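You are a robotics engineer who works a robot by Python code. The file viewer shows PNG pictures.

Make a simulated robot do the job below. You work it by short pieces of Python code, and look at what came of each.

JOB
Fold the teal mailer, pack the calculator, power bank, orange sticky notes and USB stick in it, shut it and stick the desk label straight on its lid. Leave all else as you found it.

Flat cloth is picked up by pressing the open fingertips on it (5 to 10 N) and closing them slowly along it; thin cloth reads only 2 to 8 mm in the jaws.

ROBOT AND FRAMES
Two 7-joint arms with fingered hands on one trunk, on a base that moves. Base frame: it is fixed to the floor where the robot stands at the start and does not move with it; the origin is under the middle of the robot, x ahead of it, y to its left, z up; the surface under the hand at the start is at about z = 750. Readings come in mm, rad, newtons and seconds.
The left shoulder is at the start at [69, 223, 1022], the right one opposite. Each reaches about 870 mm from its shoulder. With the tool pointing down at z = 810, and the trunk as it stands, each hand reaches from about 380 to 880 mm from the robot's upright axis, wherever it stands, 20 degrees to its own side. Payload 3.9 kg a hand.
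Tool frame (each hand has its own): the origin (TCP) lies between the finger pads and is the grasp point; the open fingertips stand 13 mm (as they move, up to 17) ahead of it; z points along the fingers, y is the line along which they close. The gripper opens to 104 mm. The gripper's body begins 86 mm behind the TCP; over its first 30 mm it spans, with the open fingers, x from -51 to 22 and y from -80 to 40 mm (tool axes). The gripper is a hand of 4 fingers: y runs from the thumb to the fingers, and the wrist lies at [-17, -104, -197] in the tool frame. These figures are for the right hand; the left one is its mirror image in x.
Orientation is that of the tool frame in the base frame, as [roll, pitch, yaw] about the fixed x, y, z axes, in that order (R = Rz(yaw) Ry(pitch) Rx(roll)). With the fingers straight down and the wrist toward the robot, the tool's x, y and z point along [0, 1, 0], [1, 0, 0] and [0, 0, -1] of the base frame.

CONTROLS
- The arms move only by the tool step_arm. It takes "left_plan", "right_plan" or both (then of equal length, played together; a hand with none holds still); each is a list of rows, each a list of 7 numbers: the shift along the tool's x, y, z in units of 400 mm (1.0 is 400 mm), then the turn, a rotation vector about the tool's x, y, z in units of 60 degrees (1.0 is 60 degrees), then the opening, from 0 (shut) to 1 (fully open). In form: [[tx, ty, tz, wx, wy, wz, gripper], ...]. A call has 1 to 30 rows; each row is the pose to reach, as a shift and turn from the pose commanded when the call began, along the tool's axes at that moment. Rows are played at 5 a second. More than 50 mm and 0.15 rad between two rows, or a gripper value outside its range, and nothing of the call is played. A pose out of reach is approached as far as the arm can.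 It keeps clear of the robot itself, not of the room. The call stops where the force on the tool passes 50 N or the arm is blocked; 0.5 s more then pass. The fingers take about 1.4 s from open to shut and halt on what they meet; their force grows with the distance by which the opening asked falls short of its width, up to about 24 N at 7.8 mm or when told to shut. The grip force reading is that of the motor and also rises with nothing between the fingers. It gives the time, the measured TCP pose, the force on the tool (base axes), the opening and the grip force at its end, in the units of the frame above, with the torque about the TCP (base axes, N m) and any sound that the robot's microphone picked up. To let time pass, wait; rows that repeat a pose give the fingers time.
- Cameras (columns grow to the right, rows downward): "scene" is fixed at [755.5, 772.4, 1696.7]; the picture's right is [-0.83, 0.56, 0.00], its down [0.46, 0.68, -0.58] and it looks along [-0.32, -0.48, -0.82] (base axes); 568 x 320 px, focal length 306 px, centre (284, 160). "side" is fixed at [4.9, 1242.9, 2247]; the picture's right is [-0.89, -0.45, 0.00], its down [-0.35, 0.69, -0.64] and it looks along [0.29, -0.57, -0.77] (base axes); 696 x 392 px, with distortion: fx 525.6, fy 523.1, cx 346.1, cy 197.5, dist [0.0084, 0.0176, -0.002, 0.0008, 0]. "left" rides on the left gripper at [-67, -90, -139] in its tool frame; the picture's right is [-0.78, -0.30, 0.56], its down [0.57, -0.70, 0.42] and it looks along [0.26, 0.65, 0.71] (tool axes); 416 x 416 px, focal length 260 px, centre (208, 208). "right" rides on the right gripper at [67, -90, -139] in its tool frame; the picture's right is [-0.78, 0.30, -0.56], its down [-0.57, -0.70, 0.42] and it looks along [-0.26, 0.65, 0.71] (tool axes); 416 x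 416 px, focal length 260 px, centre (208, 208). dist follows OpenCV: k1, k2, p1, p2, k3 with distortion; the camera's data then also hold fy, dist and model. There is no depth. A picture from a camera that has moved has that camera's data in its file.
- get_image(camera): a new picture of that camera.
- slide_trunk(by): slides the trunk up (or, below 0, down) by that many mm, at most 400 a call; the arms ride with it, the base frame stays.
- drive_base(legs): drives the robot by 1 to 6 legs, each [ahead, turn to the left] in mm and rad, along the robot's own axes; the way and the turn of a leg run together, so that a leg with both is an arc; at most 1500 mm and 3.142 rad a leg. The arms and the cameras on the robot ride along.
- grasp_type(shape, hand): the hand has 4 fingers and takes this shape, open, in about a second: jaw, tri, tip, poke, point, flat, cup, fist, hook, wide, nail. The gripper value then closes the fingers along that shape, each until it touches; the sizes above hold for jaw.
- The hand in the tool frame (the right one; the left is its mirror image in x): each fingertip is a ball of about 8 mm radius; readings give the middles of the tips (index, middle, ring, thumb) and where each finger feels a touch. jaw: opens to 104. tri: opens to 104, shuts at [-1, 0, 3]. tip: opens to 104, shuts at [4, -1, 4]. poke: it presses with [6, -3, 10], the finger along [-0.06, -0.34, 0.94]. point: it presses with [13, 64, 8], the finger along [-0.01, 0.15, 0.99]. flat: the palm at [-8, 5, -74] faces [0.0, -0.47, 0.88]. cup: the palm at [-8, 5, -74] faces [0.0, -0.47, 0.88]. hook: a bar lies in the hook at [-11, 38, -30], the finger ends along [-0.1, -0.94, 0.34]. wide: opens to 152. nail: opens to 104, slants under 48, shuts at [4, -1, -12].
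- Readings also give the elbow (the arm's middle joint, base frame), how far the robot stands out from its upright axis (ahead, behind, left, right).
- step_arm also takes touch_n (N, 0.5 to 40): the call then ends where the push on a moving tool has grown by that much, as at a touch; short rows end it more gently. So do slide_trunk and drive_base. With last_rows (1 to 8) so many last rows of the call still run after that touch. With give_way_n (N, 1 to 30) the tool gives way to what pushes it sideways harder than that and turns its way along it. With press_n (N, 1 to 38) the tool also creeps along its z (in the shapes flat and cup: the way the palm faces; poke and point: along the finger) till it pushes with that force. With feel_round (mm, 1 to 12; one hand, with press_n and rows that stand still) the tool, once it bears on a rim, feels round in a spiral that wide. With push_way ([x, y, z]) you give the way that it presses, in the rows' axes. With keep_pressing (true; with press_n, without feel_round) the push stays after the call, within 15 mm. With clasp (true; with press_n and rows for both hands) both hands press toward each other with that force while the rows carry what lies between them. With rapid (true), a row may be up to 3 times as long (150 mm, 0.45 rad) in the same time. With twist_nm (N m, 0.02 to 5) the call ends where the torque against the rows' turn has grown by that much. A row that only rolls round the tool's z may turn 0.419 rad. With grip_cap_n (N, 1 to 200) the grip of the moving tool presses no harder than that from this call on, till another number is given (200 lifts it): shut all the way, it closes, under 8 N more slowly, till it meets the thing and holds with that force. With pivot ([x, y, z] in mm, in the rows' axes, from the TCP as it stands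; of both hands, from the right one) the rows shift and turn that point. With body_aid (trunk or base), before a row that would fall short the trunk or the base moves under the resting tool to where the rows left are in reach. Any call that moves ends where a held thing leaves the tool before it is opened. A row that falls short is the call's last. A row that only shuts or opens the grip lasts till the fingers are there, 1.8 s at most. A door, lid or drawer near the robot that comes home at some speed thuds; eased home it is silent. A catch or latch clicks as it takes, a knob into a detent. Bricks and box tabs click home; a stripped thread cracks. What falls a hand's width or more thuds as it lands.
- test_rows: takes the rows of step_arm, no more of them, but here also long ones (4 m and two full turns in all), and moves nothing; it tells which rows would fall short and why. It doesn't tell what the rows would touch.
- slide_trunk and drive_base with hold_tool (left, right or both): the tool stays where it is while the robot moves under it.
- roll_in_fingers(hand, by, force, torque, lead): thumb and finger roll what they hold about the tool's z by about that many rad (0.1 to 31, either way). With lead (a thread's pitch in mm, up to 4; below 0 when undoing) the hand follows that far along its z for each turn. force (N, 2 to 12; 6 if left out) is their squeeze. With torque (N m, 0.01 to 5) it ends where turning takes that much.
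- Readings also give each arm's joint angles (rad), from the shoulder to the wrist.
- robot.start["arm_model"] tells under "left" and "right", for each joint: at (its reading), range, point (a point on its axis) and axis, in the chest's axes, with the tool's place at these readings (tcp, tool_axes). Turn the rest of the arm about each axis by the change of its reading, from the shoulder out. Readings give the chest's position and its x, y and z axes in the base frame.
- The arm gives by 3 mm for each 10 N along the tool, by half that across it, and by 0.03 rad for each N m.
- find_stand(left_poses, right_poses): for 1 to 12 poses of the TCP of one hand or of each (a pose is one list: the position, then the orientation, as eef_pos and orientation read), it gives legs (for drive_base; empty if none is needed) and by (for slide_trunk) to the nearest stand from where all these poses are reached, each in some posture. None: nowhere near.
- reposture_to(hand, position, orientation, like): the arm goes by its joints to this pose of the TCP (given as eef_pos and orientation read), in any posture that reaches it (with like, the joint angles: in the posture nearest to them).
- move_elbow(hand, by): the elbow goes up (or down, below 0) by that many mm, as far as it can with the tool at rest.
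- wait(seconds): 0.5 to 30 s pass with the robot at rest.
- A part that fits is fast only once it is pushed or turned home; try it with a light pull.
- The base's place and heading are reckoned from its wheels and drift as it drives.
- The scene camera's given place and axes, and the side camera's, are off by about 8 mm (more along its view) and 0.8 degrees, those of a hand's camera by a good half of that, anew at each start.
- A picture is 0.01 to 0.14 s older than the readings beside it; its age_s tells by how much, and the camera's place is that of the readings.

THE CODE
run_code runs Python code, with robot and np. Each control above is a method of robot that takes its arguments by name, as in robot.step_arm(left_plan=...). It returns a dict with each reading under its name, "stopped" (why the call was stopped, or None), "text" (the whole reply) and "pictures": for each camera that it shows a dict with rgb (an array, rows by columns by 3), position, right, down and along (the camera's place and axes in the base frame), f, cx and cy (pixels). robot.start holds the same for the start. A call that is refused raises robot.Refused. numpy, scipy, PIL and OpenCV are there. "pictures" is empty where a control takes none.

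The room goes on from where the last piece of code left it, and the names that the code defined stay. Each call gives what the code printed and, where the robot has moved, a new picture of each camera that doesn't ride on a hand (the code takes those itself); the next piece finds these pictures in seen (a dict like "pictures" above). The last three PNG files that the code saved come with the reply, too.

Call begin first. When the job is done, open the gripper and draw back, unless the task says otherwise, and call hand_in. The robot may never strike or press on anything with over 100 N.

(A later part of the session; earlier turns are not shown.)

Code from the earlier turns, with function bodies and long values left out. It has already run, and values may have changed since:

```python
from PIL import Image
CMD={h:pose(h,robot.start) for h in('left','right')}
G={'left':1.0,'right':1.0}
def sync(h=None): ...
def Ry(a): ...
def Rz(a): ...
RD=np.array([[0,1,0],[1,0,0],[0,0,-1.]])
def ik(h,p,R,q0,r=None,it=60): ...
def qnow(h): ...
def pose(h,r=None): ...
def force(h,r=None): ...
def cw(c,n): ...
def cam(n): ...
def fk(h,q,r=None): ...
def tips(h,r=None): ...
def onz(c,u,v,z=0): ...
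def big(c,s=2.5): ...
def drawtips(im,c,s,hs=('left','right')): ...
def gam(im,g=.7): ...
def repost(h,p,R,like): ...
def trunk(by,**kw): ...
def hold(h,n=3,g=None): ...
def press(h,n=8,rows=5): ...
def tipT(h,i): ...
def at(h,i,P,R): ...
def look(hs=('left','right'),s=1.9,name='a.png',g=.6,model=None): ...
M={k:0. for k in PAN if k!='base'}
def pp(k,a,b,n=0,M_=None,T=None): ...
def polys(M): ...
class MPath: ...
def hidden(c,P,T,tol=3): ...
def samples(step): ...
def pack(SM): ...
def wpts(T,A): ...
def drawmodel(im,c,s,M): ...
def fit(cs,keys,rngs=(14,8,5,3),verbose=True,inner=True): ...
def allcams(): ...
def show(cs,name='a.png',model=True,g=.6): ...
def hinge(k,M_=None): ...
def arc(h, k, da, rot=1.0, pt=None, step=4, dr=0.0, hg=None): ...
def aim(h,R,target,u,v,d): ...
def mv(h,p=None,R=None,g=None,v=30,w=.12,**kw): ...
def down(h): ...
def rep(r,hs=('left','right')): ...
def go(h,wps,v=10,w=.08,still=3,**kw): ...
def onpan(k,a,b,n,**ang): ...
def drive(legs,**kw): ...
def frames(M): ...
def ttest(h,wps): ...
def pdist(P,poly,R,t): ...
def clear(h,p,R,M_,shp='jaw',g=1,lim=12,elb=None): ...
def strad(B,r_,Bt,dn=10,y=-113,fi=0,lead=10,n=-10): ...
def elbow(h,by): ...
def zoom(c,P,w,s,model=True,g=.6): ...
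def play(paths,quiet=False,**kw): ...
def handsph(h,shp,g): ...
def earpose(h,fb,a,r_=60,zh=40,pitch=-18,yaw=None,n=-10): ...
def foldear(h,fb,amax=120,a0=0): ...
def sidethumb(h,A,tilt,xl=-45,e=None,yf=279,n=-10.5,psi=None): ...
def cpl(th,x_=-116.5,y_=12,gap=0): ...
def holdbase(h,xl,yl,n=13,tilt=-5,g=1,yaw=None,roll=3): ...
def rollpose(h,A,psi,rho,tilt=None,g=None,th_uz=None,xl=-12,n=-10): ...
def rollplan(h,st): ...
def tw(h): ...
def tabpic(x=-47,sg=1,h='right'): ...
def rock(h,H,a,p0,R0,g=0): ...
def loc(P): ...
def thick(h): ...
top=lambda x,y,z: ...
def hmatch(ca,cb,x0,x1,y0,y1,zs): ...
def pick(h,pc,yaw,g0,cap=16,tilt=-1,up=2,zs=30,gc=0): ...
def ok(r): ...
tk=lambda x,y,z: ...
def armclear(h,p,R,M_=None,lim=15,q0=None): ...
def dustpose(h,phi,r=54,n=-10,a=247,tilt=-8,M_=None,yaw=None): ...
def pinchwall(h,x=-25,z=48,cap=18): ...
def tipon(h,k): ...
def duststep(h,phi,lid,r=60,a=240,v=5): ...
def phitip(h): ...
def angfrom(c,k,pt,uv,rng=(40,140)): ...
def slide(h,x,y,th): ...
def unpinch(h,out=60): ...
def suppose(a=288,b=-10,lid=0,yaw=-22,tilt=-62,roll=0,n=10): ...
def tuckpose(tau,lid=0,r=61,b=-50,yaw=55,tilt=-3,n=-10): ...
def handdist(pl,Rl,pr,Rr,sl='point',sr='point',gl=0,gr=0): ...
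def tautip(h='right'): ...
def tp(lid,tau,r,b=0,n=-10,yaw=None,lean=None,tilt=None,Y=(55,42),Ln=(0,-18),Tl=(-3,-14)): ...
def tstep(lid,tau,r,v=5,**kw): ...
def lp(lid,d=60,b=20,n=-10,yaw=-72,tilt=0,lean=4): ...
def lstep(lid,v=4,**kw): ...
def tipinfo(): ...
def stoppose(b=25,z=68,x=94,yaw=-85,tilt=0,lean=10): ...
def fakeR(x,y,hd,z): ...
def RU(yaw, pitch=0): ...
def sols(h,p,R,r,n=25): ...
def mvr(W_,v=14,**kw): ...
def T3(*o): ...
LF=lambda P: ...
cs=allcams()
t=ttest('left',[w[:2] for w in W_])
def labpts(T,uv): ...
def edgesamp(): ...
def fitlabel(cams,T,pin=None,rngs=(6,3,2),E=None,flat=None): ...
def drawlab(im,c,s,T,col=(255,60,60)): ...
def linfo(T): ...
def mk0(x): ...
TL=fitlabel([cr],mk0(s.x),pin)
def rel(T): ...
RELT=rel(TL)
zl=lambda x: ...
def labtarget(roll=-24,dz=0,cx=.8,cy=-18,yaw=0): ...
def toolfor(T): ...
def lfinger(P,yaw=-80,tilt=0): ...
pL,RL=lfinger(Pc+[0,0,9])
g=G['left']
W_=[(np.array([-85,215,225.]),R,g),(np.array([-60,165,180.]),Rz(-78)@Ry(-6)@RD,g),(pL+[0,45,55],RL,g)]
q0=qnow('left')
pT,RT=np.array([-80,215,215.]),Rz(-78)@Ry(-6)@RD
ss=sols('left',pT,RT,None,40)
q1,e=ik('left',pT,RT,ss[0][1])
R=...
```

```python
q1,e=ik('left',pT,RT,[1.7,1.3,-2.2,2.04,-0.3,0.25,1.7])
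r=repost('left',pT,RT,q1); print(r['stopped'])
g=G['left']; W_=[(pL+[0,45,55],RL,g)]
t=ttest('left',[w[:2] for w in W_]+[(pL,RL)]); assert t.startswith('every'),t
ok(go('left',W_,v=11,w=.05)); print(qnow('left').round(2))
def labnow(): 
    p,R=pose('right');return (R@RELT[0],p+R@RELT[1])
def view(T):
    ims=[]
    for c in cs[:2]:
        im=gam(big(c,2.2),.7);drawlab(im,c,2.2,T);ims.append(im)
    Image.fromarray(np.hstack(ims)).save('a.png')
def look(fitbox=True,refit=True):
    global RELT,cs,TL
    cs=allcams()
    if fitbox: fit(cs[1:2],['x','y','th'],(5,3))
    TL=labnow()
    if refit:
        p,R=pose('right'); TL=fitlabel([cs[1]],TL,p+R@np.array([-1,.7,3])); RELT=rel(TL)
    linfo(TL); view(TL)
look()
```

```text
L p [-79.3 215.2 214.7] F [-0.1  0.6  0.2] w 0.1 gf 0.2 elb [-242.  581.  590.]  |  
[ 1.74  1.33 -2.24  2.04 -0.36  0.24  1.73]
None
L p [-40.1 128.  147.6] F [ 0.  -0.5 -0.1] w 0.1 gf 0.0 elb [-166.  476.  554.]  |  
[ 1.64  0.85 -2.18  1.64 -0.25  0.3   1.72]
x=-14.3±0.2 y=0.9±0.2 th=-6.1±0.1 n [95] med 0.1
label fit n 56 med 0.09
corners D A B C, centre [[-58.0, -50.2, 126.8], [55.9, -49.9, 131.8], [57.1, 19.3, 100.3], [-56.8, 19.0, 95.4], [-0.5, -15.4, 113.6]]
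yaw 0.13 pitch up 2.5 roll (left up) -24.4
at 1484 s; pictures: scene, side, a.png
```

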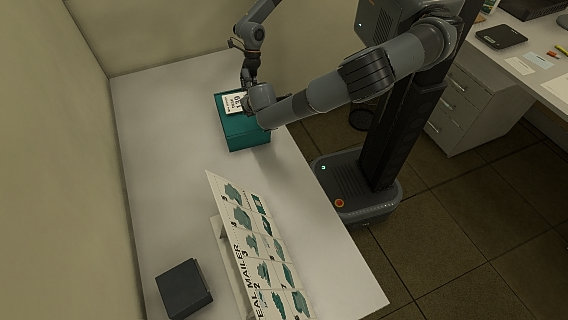

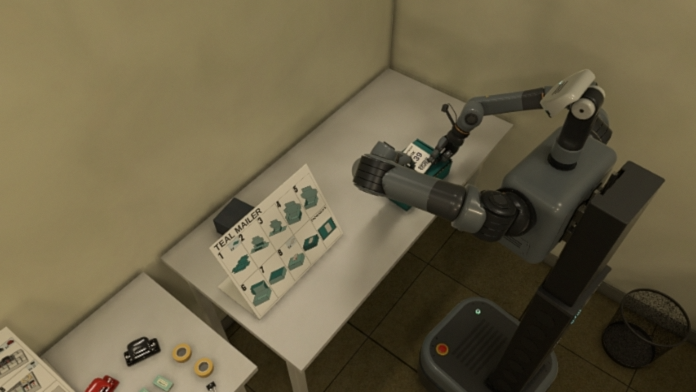

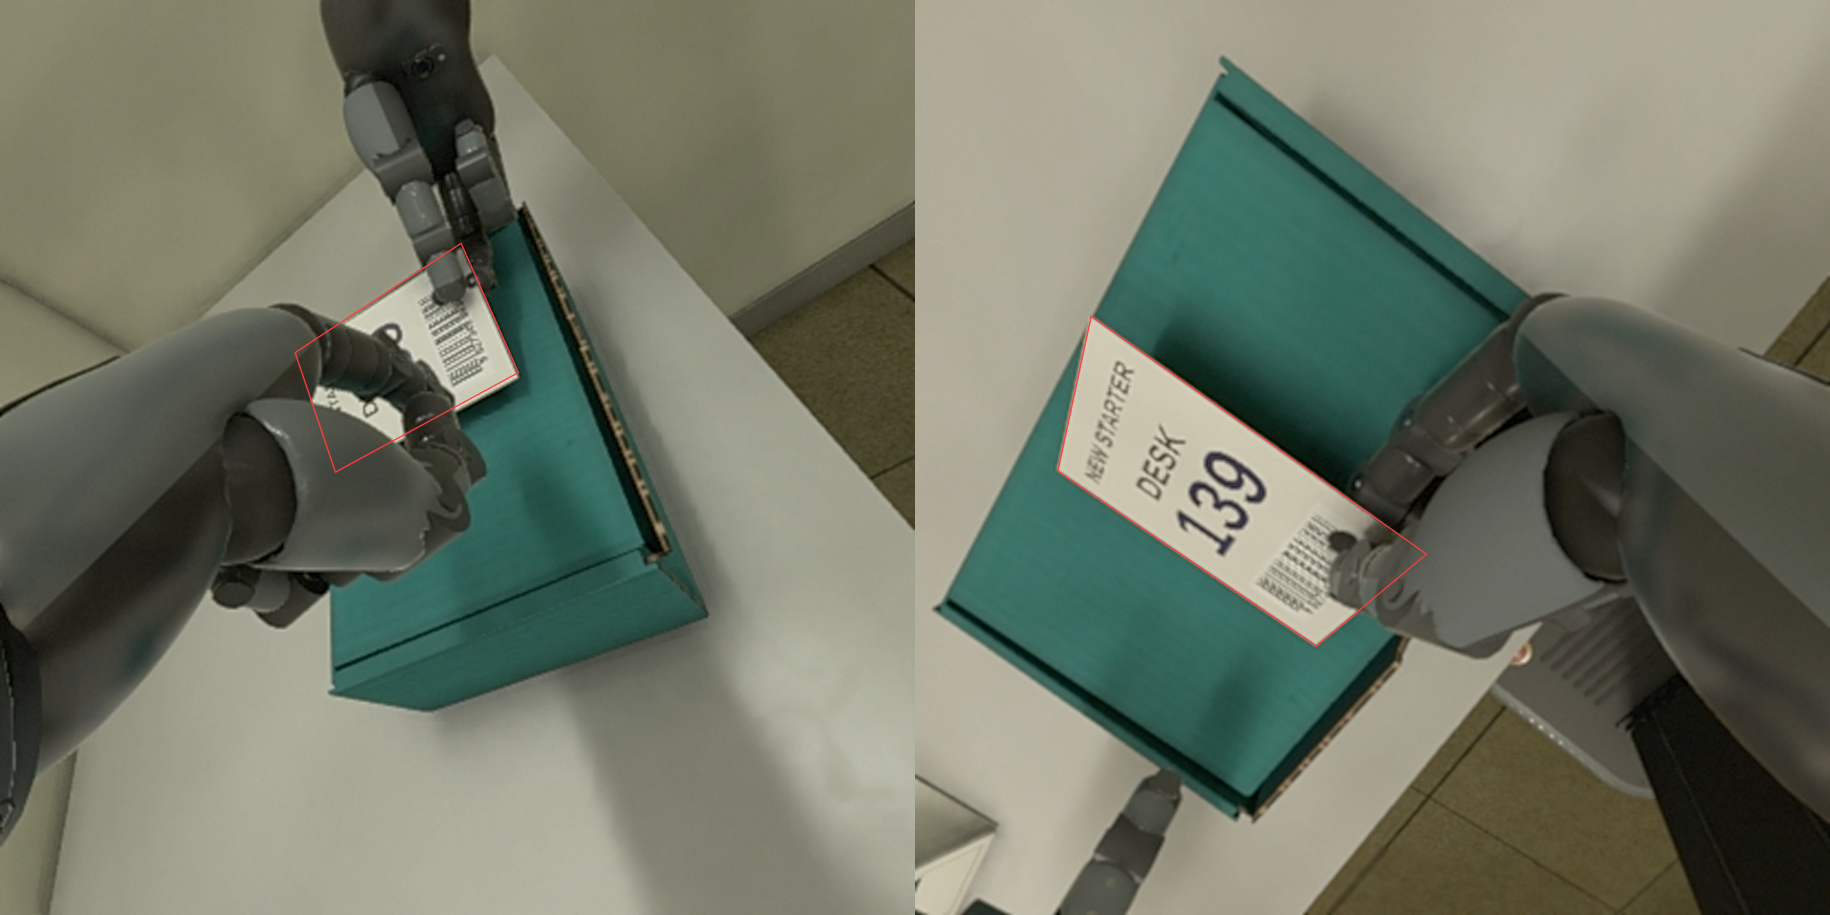

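```python
for dz in (5,1,-.7):
    p,R=toolfor(labtarget(-25.5,dz))
    r=go('right',[(p,R,0)],v=2.5,w=.03,still=2,quiet=True); print(dz,r['stopped'],r.get('heard'),force('right').round(1),r.get('right_touch'))
    if r['stopped'] or force('right')[2]>2: break
look()
```

```text
5 None None [ 0.  -0.1  0. ] [[7.9, 2.5, 2.6], [-10.7, -0.2, 1.9], None, [-1.2, -0.2, 2.2]]
1 None None [ 0.5  0.2 -0.1] [[7.7, 2.2, 2.9], [-9.7, 0.4, 2.1], None, [-1.5, 0.2, 2.6]]
-0.7 None None [-1.9 -0.1  1.8] [[8.4, 2.5, 2.6], [-10.0, -0.1, 2.1], None, [-1.0, 0.0, 3.3]]
x=-13.6±0.2 y=0.8±0.2 th=-6.0±0.1 n [100] med 0.21
label fit n 56 med 0.09
corners D A B C, centre [[-56.9, -50.1, 113.6], [57.0, -49.7, 116.4], [57.5, 19.8, 85.6], [-56.5, 19.4, 82.8], [0.3, -15.1, 99.6]]
yaw 0.21 pitch up 1.4 roll (left up) -23.9
at 1487 s; pictures: scene, side, a.png
```

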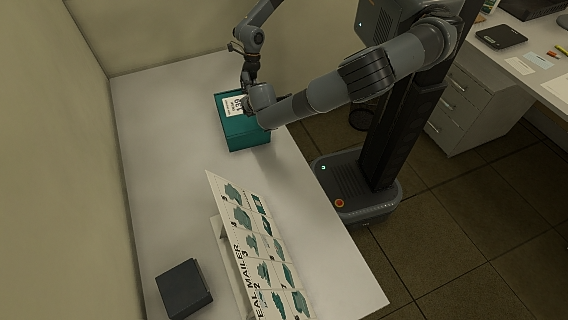

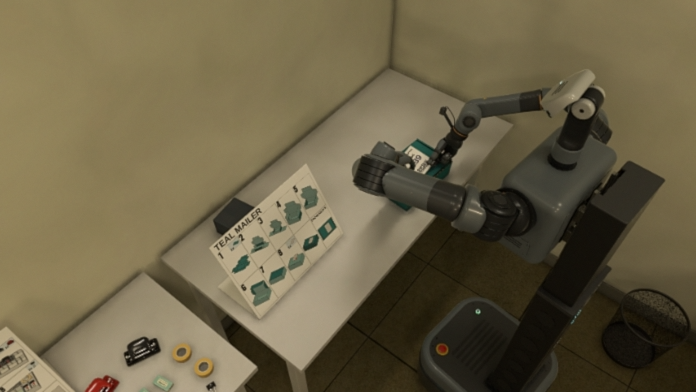

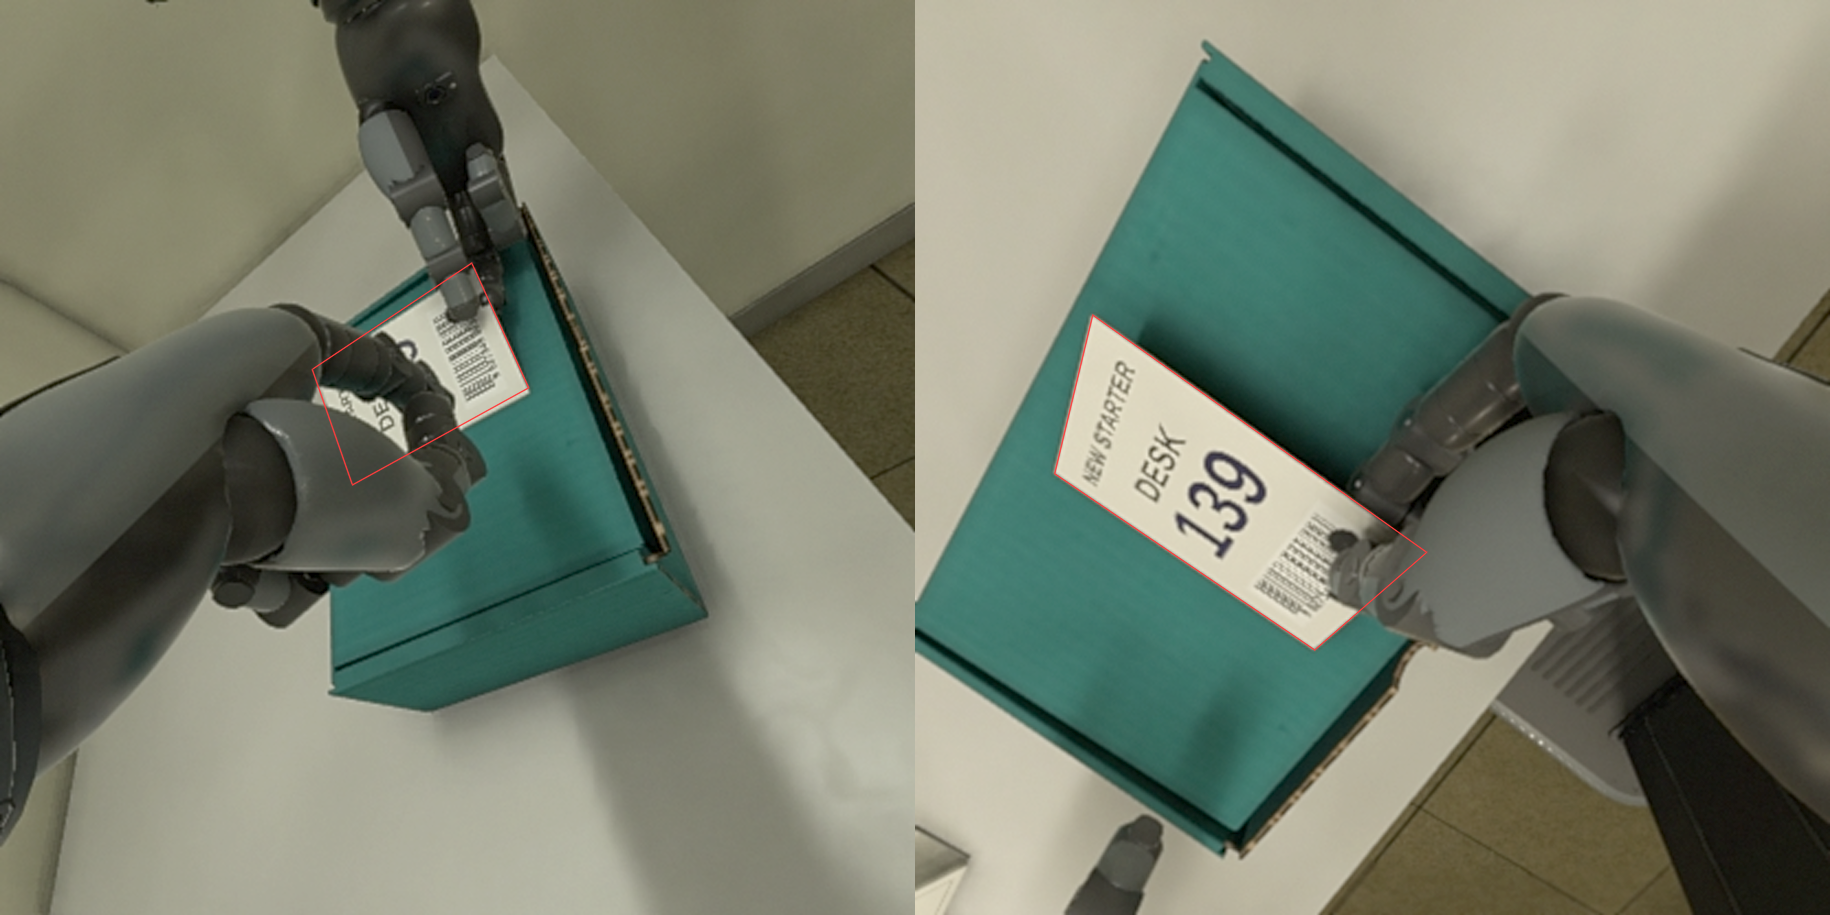

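```python
Pc=TL[0]@[24,66,8.5]+TL[1]; print(loc(Pc))
pL,RL=lfinger(Pc); g=G['left']
print(handdist(pL,RL,*pose('right'),sr='jaw'))
ok(go('left',[(pL+[0,8,22],RL,g),(pL+[0,1,8],RL,g)],v=8,w=.05,still=2))
print((TL[0].T@(tips('left')[0]-TL[1])).round(1))
r=go('left',[(pL+[0,0,-7],RL,g)],v=1.2,still=2,touch_n=2.5); print(r['stopped'],r.get('heard'),force('left').round(1),force('right').round(1),tw('left'))
print((TL[0].T@(tips('left')[0]-TL[1])).round(1))
look(refit=False)
```

```text
[-32.72  13.79  95.22]
('itip', 'ttip', 32)
L p [-37.1  84.8 102.8] F [-0.1 -0.2 -0.3] w 0.1 gf 0.1 elb [-152.  434.  512.]  |  
[22.5 65.9 17.2]
L p [-37.4  81.8  90.8] F [-0.8  0.4  0.5] w 96.3 gf 0.1 elb [-153.  431.  502.]  | STOP stopped in row 13 (left hand): the force on the tool changed by as much as was asked; the  
stopped in row 13 (left hand): the force on the tool changed by as much as was asked; the commanded pose now lies on the row's line, as far along as the tool got None [-0.8  0.4  0.5] [ 0.7 -0.1 -0.1] []
[22.1 67.9  5. ]
x=-13.6±0.2 y=0.7±0.3 th=-6.0±0.1 n [102] med 0.2
corners D A B C, centre [[-57.0, -50.3, 113.5], [57.0, -50.0, 116.2], [57.6, 19.5, 85.4], [-56.4, 19.2, 82.8], [0.3, -15.4, 99.5]]
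yaw 0.12 pitch up 1.3 roll (left up) -23.8
at 1493 s; pictures: scene, side, a.png
```

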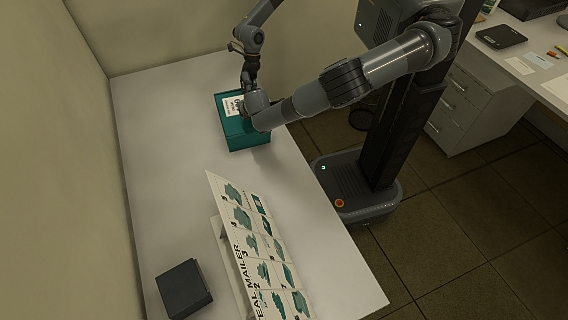

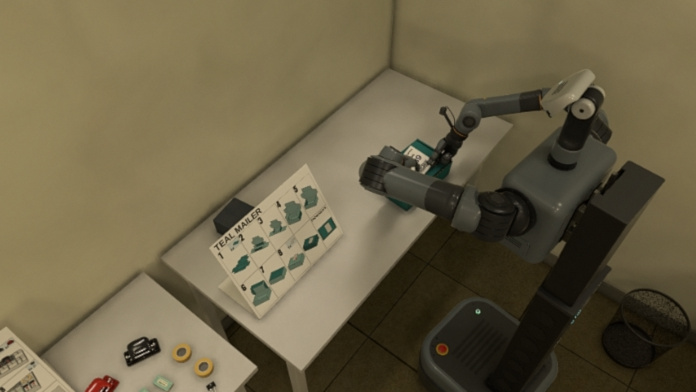

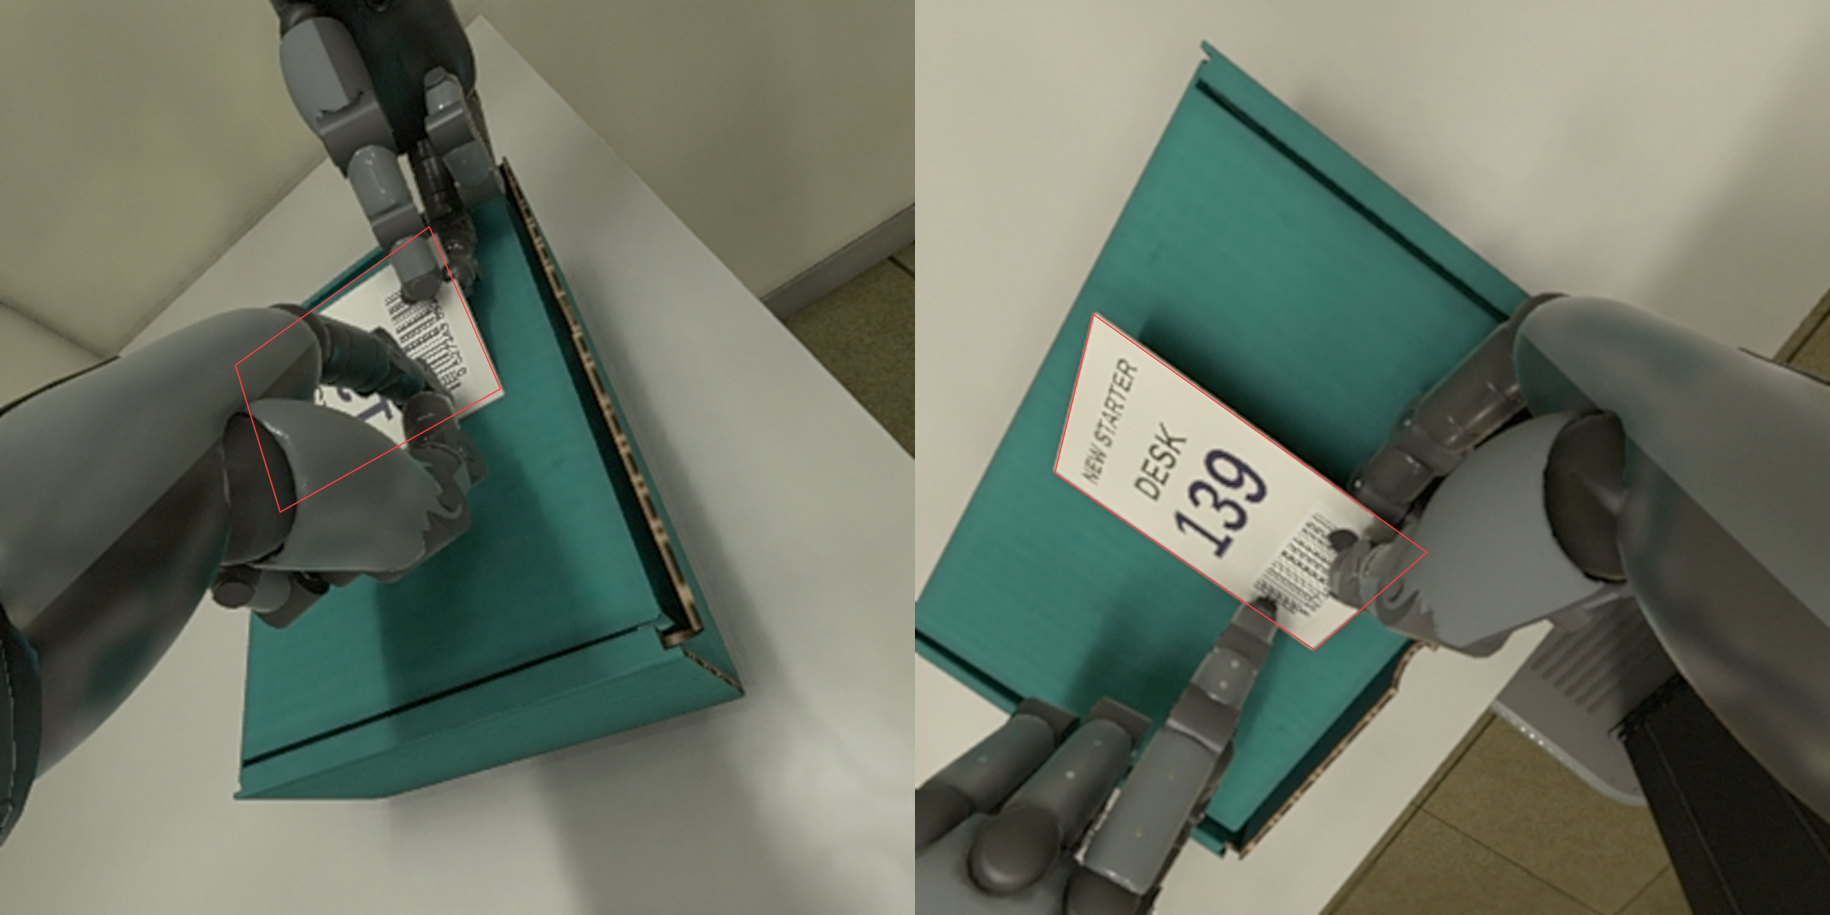

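```python
r=play({'left':hold('left',8)},press_n=3,keep_pressing=True); print(force('left').round(1),tw('left'))
assert tw('left'), 'no touch'
p,R=CMD['right']
# open while keeping the lower tips about where they are
P_=[(p-R[:,1]*d,R,g_) for d,g_ in ((0,.03),(2,.06),(4,.10),(6,.14),(7,.16),(7,.16),(7,.16))]
r=play({'right':P_}); print(force('left').round(1),r['right_fingertips'],r.get('right_touch'))
cs=allcams(); TL=fitlabel([cs[1]],TL,None,E=(np.delete(edgesamp()[0],range(16,23),0),np.delete(edgesamp()[1],range(16,23),0))); linfo(TL); view(TL)
```

```text
L p [-36.8  83.5  90.8] F [-0.1  0.9  2.8] w 96.3 gf 0.1 elb [-150.  430.  501.] T{'i': [-18, 69, 7]} |  
[-0.7  2.2  3.4] [[-37.2, 8.6, 84.9], None, None, None]
R p [-65.6 -26.  114.4] F [-1.   1.   3.5] w 19.3 gf 0.0 elb [-412. -304.  404.] T{'i': [9, 11, 3], 'm': [-14, 39, -2]} |  
[-0.   1.4  2.7] [[8.7, 17.0, 3.6], [-11.0, 17.7, 4.3], [-30.5, -7.0, -53.9], [0.7, -16.2, 2.4]] [[8.7, 11.2, 3.4], [-13.9, 38.6, -1.5], None, None]
label fit n 46 med 0.09
corners D A B C, centre [[-56.4, -49.9, 112.4], [57.6, -50.8, 113.4], [58.3, 18.8, 82.8], [-55.7, 19.6, 81.8], [1.0, -15.6, 97.6]]
yaw -0.42 pitch up 0.5 roll (left up) -23.8
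at 1497 s; pictures: scene, side, a.png
```

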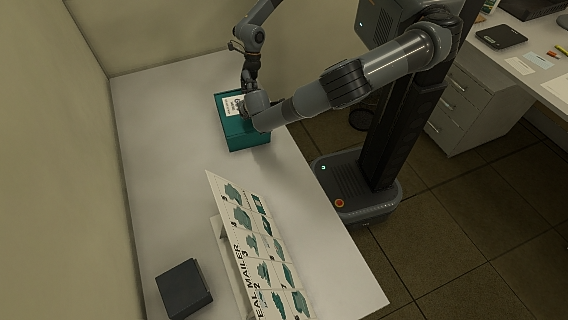

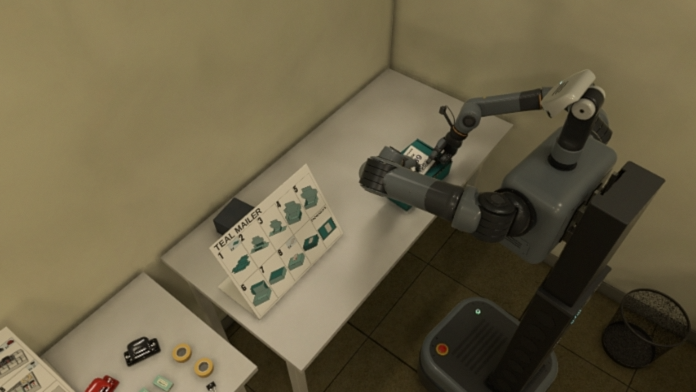

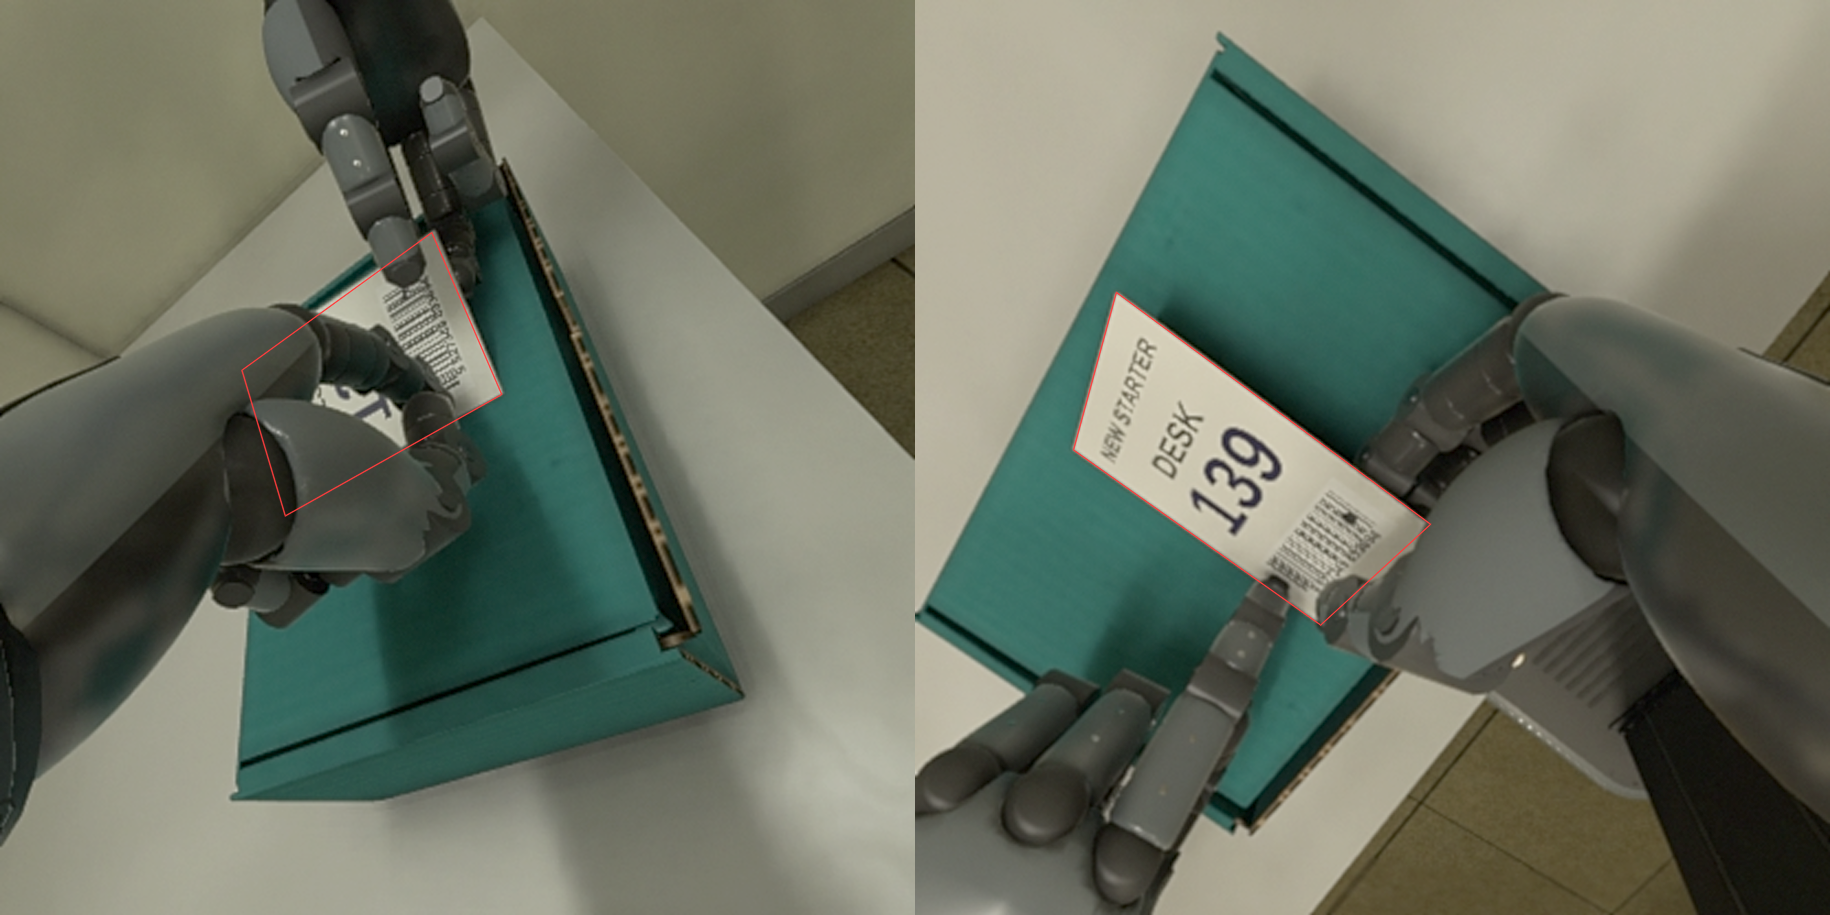

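```python
p,R=CMD['right'];g=G['right'];yl=Rz(M['th'])@[0,1,0]
r=go('right',[(p+[0,0,2.2],R,g)],v=1,still=2); 
r=go('right',[(p+[0,0,2.2]-yl*14,R,g)],v=1.5,still=2); print(force('left').round(1))
EE=(np.delete(edgesamp()[0],range(16,23),0),np.delete(edgesamp()[1],range(16,23),0))
cs=allcams(); TL=fitlabel([cs[1]],TL,None,E=EE,rngs=(8,4,2)); linfo(TL); view(TL)
```

```text
R p [-64.6 -28.  113.9] F [0.3 0.5 0.6] w 17.1 gf 0.1 elb [-412. -304.  408.] T{'i': [9, 9, 4], 'm': [-12, 38, -1]} |  
R p [-67.  -41.6 114.2] F [-0.4  0.1  0.1] w 18.7 gf 0.0 elb [-418. -308.  407.] T{'m': [-13, 39, -1]} |  
[-0.8  0.8  2.1]
label fit n 48 med 0.1
corners D A B C, centre [[-58.0, -53.7, 109.2], [56.0, -54.9, 111.1], [57.3, 16.2, 84.4], [-56.7, 17.4, 82.5], [-0.3, -18.8, 96.8]]
yaw -0.63 pitch up 1.0 roll (left up) -20.6
at 1501 s; pictures: scene, side, a.png
```

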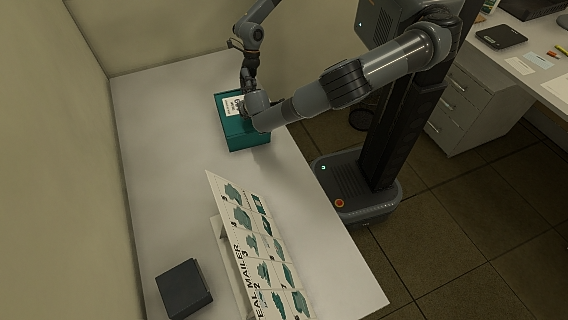

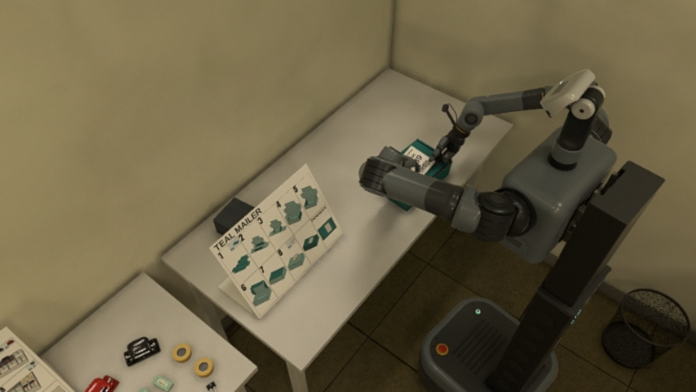

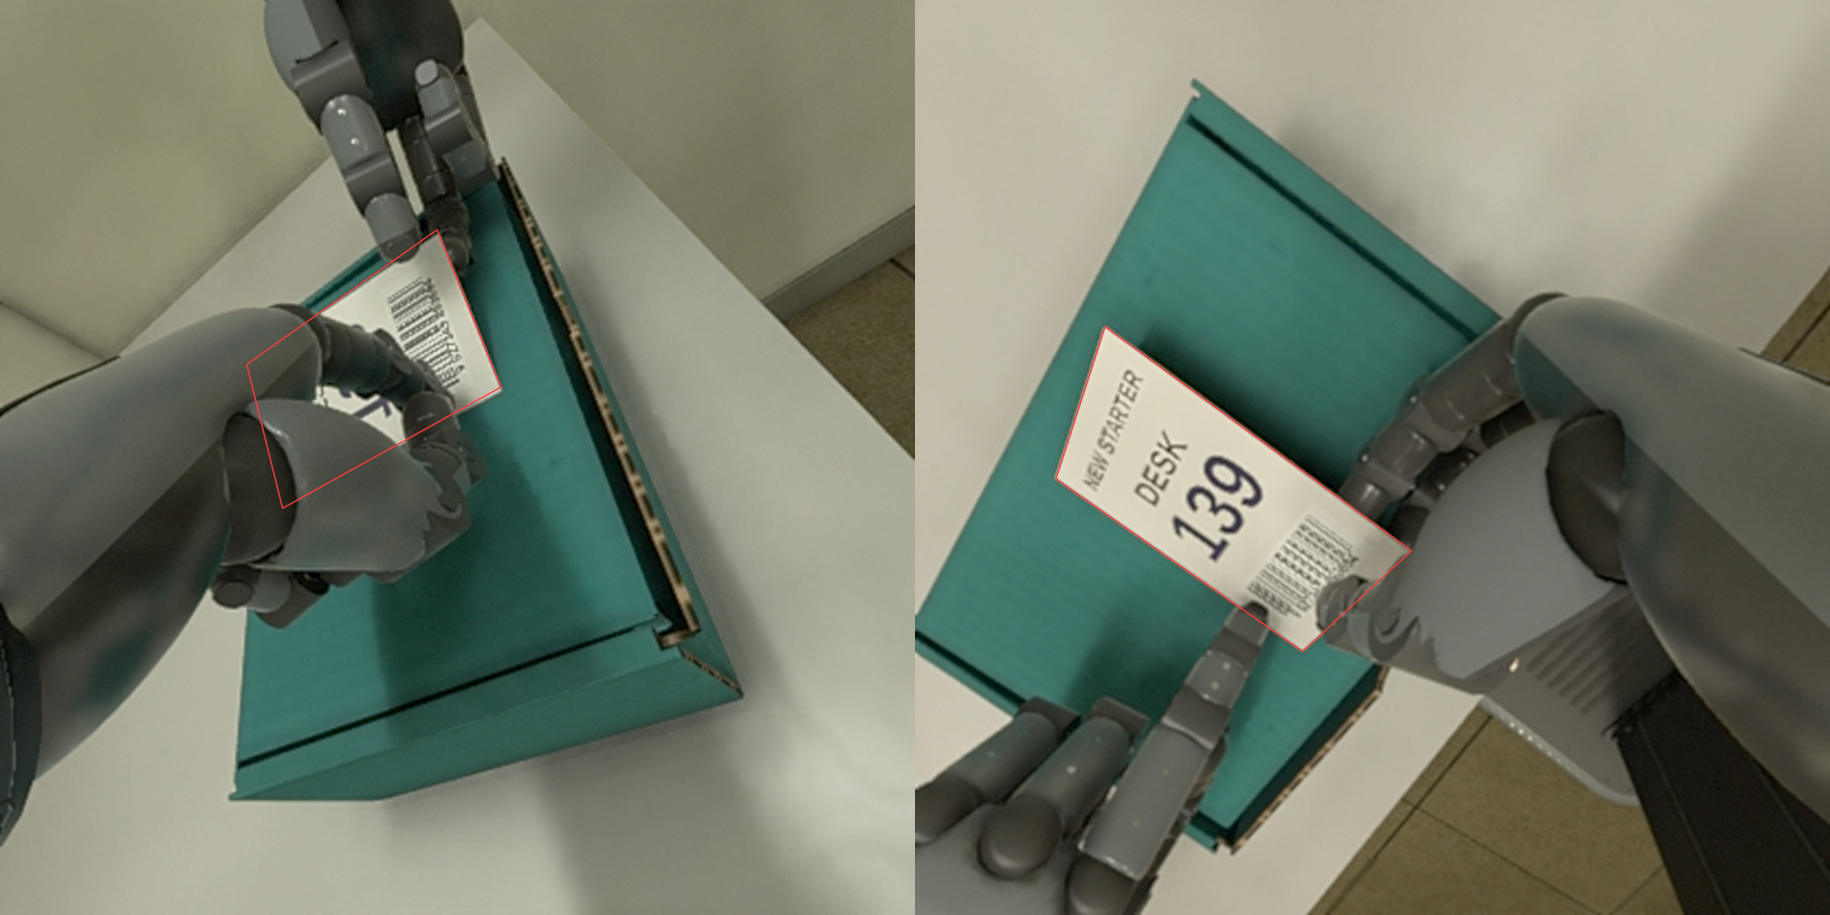

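```python
r=go('right',[(p+[0,0,2.6]-yl*36,R,g)],v=1.5,still=2); print(force('left').round(1),r.get('heard'))
r=ok(go('right',[(p+[0,0,22]-yl*46,R,g)],v=5,still=2))
cs=allcams(); fit(cs[1:2],['x','y','th'],(5,3))
T_=labtarget(0,1.5,cy=-19.5)
TL=fitlabel([cs[1]],T_,None,E=EE,rngs=(8,4,2)); linfo(TL); view(TL); print(force('left').round(1),tw('left'))
```

```text
R p [-67.5 -62.  115.1] F [0.2 2.4 2.6] w 17.6 gf 0.0 elb [-423. -315.  412.] T{'m': [-13, 51, -29]} |  
[ 0.5 -0.   3.1] None
R p [-69.4 -73.2 134.6] F [-0.1 -0.2 -0.1] w 18.6 gf 0.0 elb [-437. -322.  423.]  |  
x=-14.7±0.2 y=0.4±0.2 th=-6.0±0.1 n [97] med 0.09
label fit n 49 med 0.1
corners D A B C, centre [[-55.5, -63.0, 81.1], [58.4, -64.0, 84.3], [59.1, 12.0, 84.6], [-54.8, 13.0, 81.5], [1.8, -25.5, 82.9]]
yaw -0.52 pitch up 1.6 roll (left up) 0.3
[0.7 0.  3.3] [[-31.0, 11.3, 81.7], None, None, None]
at 1506 s; pictures: scene, side, a.png
```

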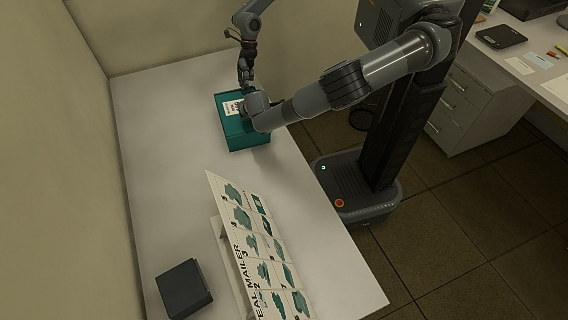

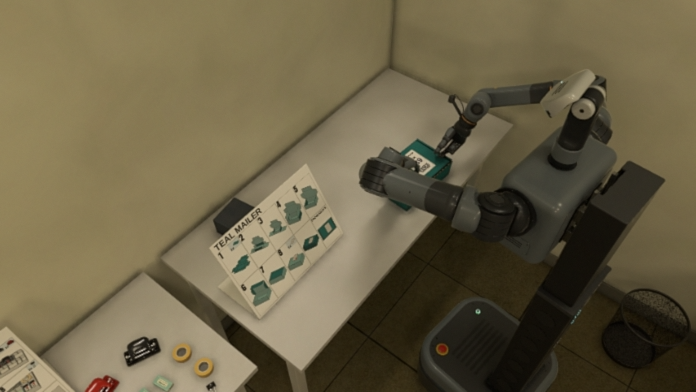

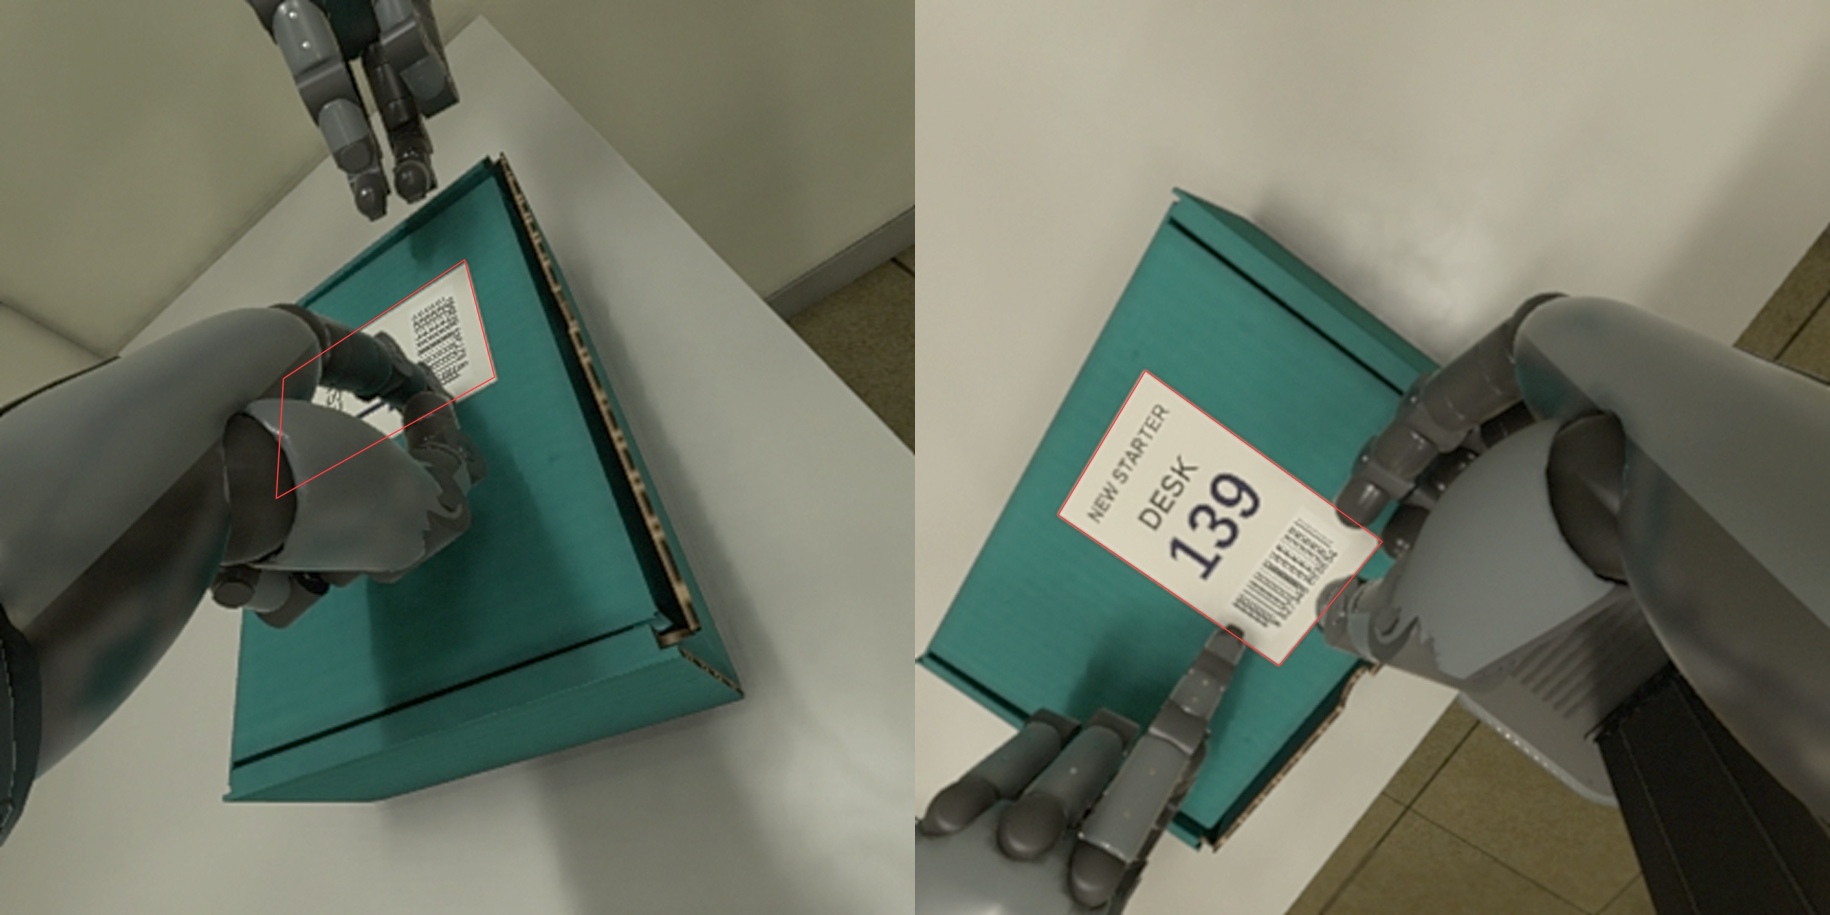

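```python
p,R=CMD['right']; ok(go('right',[(p-yl*25+[0,0,25],R,G['right'])],v=8,still=1,quiet=True))
sync('left');p,R=CMD['left'];g=G['left']
ok(go('left',[(p+[0,0,14],R,g)],v=4,still=2)); sync('left')
def onlabel(T,a,b,n): return lfinger(T[0]@[a,b,n]+T[1])
W_=[(*onlabel(TL,57,38,20),g),(*onlabel(TL,57,38,11),g)]
t=ttest('left',[w[:2] for w in W_]); assert t.startswith('every'),t
ok(go('left',W_,v=7,still=2))
cs=allcams(); T1_=fitlabel([cs[1]],TL,None,E=EE,rngs=(4,2)); linfo(T1_)
r=play({'left':hold('left',8)},press_n=1.5); print(force('left').round(1),tw('left'))
p,R=CMD['left']
r=go('left',[(p+yl*7,R,g)],v=1.4,still=2,press_n=1.5); print(force('left').round(1),tw('left'))
cs=allcams(); fit(cs[1:2],['x','y','th'],(5,3)); TL=fitlabel([cs[1]],TL,None,E=EE,rngs=(8,4,2)); linfo(TL); view(TL)
```

```text
L p [-37.2  81.9  99.7] F [ 0.2 -0.1  0.1] w 0.0 gf 0.1 elb [-154.  429.  510.]  |  
L p [-6.2 41.2 93.3] F [-0.2  0.1 -0.2] w 96.0 gf 0.0 elb [-150.  388.  490.]  |  
label fit n 46 med 0.09
corners D A B C, centre [[-55.9, -63.5, 83.6], [58.1, -64.2, 86.3], [58.5, 11.8, 86.8], [-55.5, 12.5, 84.1], [1.3, -25.9, 85.2]]
yaw -0.35 pitch up 1.3 roll (left up) 0.4
L p [-5.5 41.4 88. ] F [-0.1 -0.   0.1] w 0.1 gf 0.1 elb [-149.  386.  486.] T{'i': [-12, 63, 6]} |  
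[-0.2  0.3  1.7] [[3.7, -22.4, 82.8], None, None, None]
L p [-5.7 45.6 88.4] F [-0.1 -0.4  2.1] w 0.1 gf 0.0 elb [-150.  391.  486.] T{'i': [-13, 62, 6]} |  
[-0.6 -0.1  1.9] [[2.5, -17.9, 83.0], None, None, None]
x=-14.4±0.2 y=0.5±0.2 th=-6.0±0.1 n [84] med 0.07
label fit n 46 med 0.09
corners D A B C, centre [[-56.0, -63.7, 83.6], [58.0, -64.3, 85.9], [58.4, 11.7, 86.4], [-55.6, 12.3, 84.2], [1.2, -26.0, 85.0]]
yaw -0.29 pitch up 1.1 roll (left up) 0.4
at 1515 s; pictures: scene, side, a.png
```

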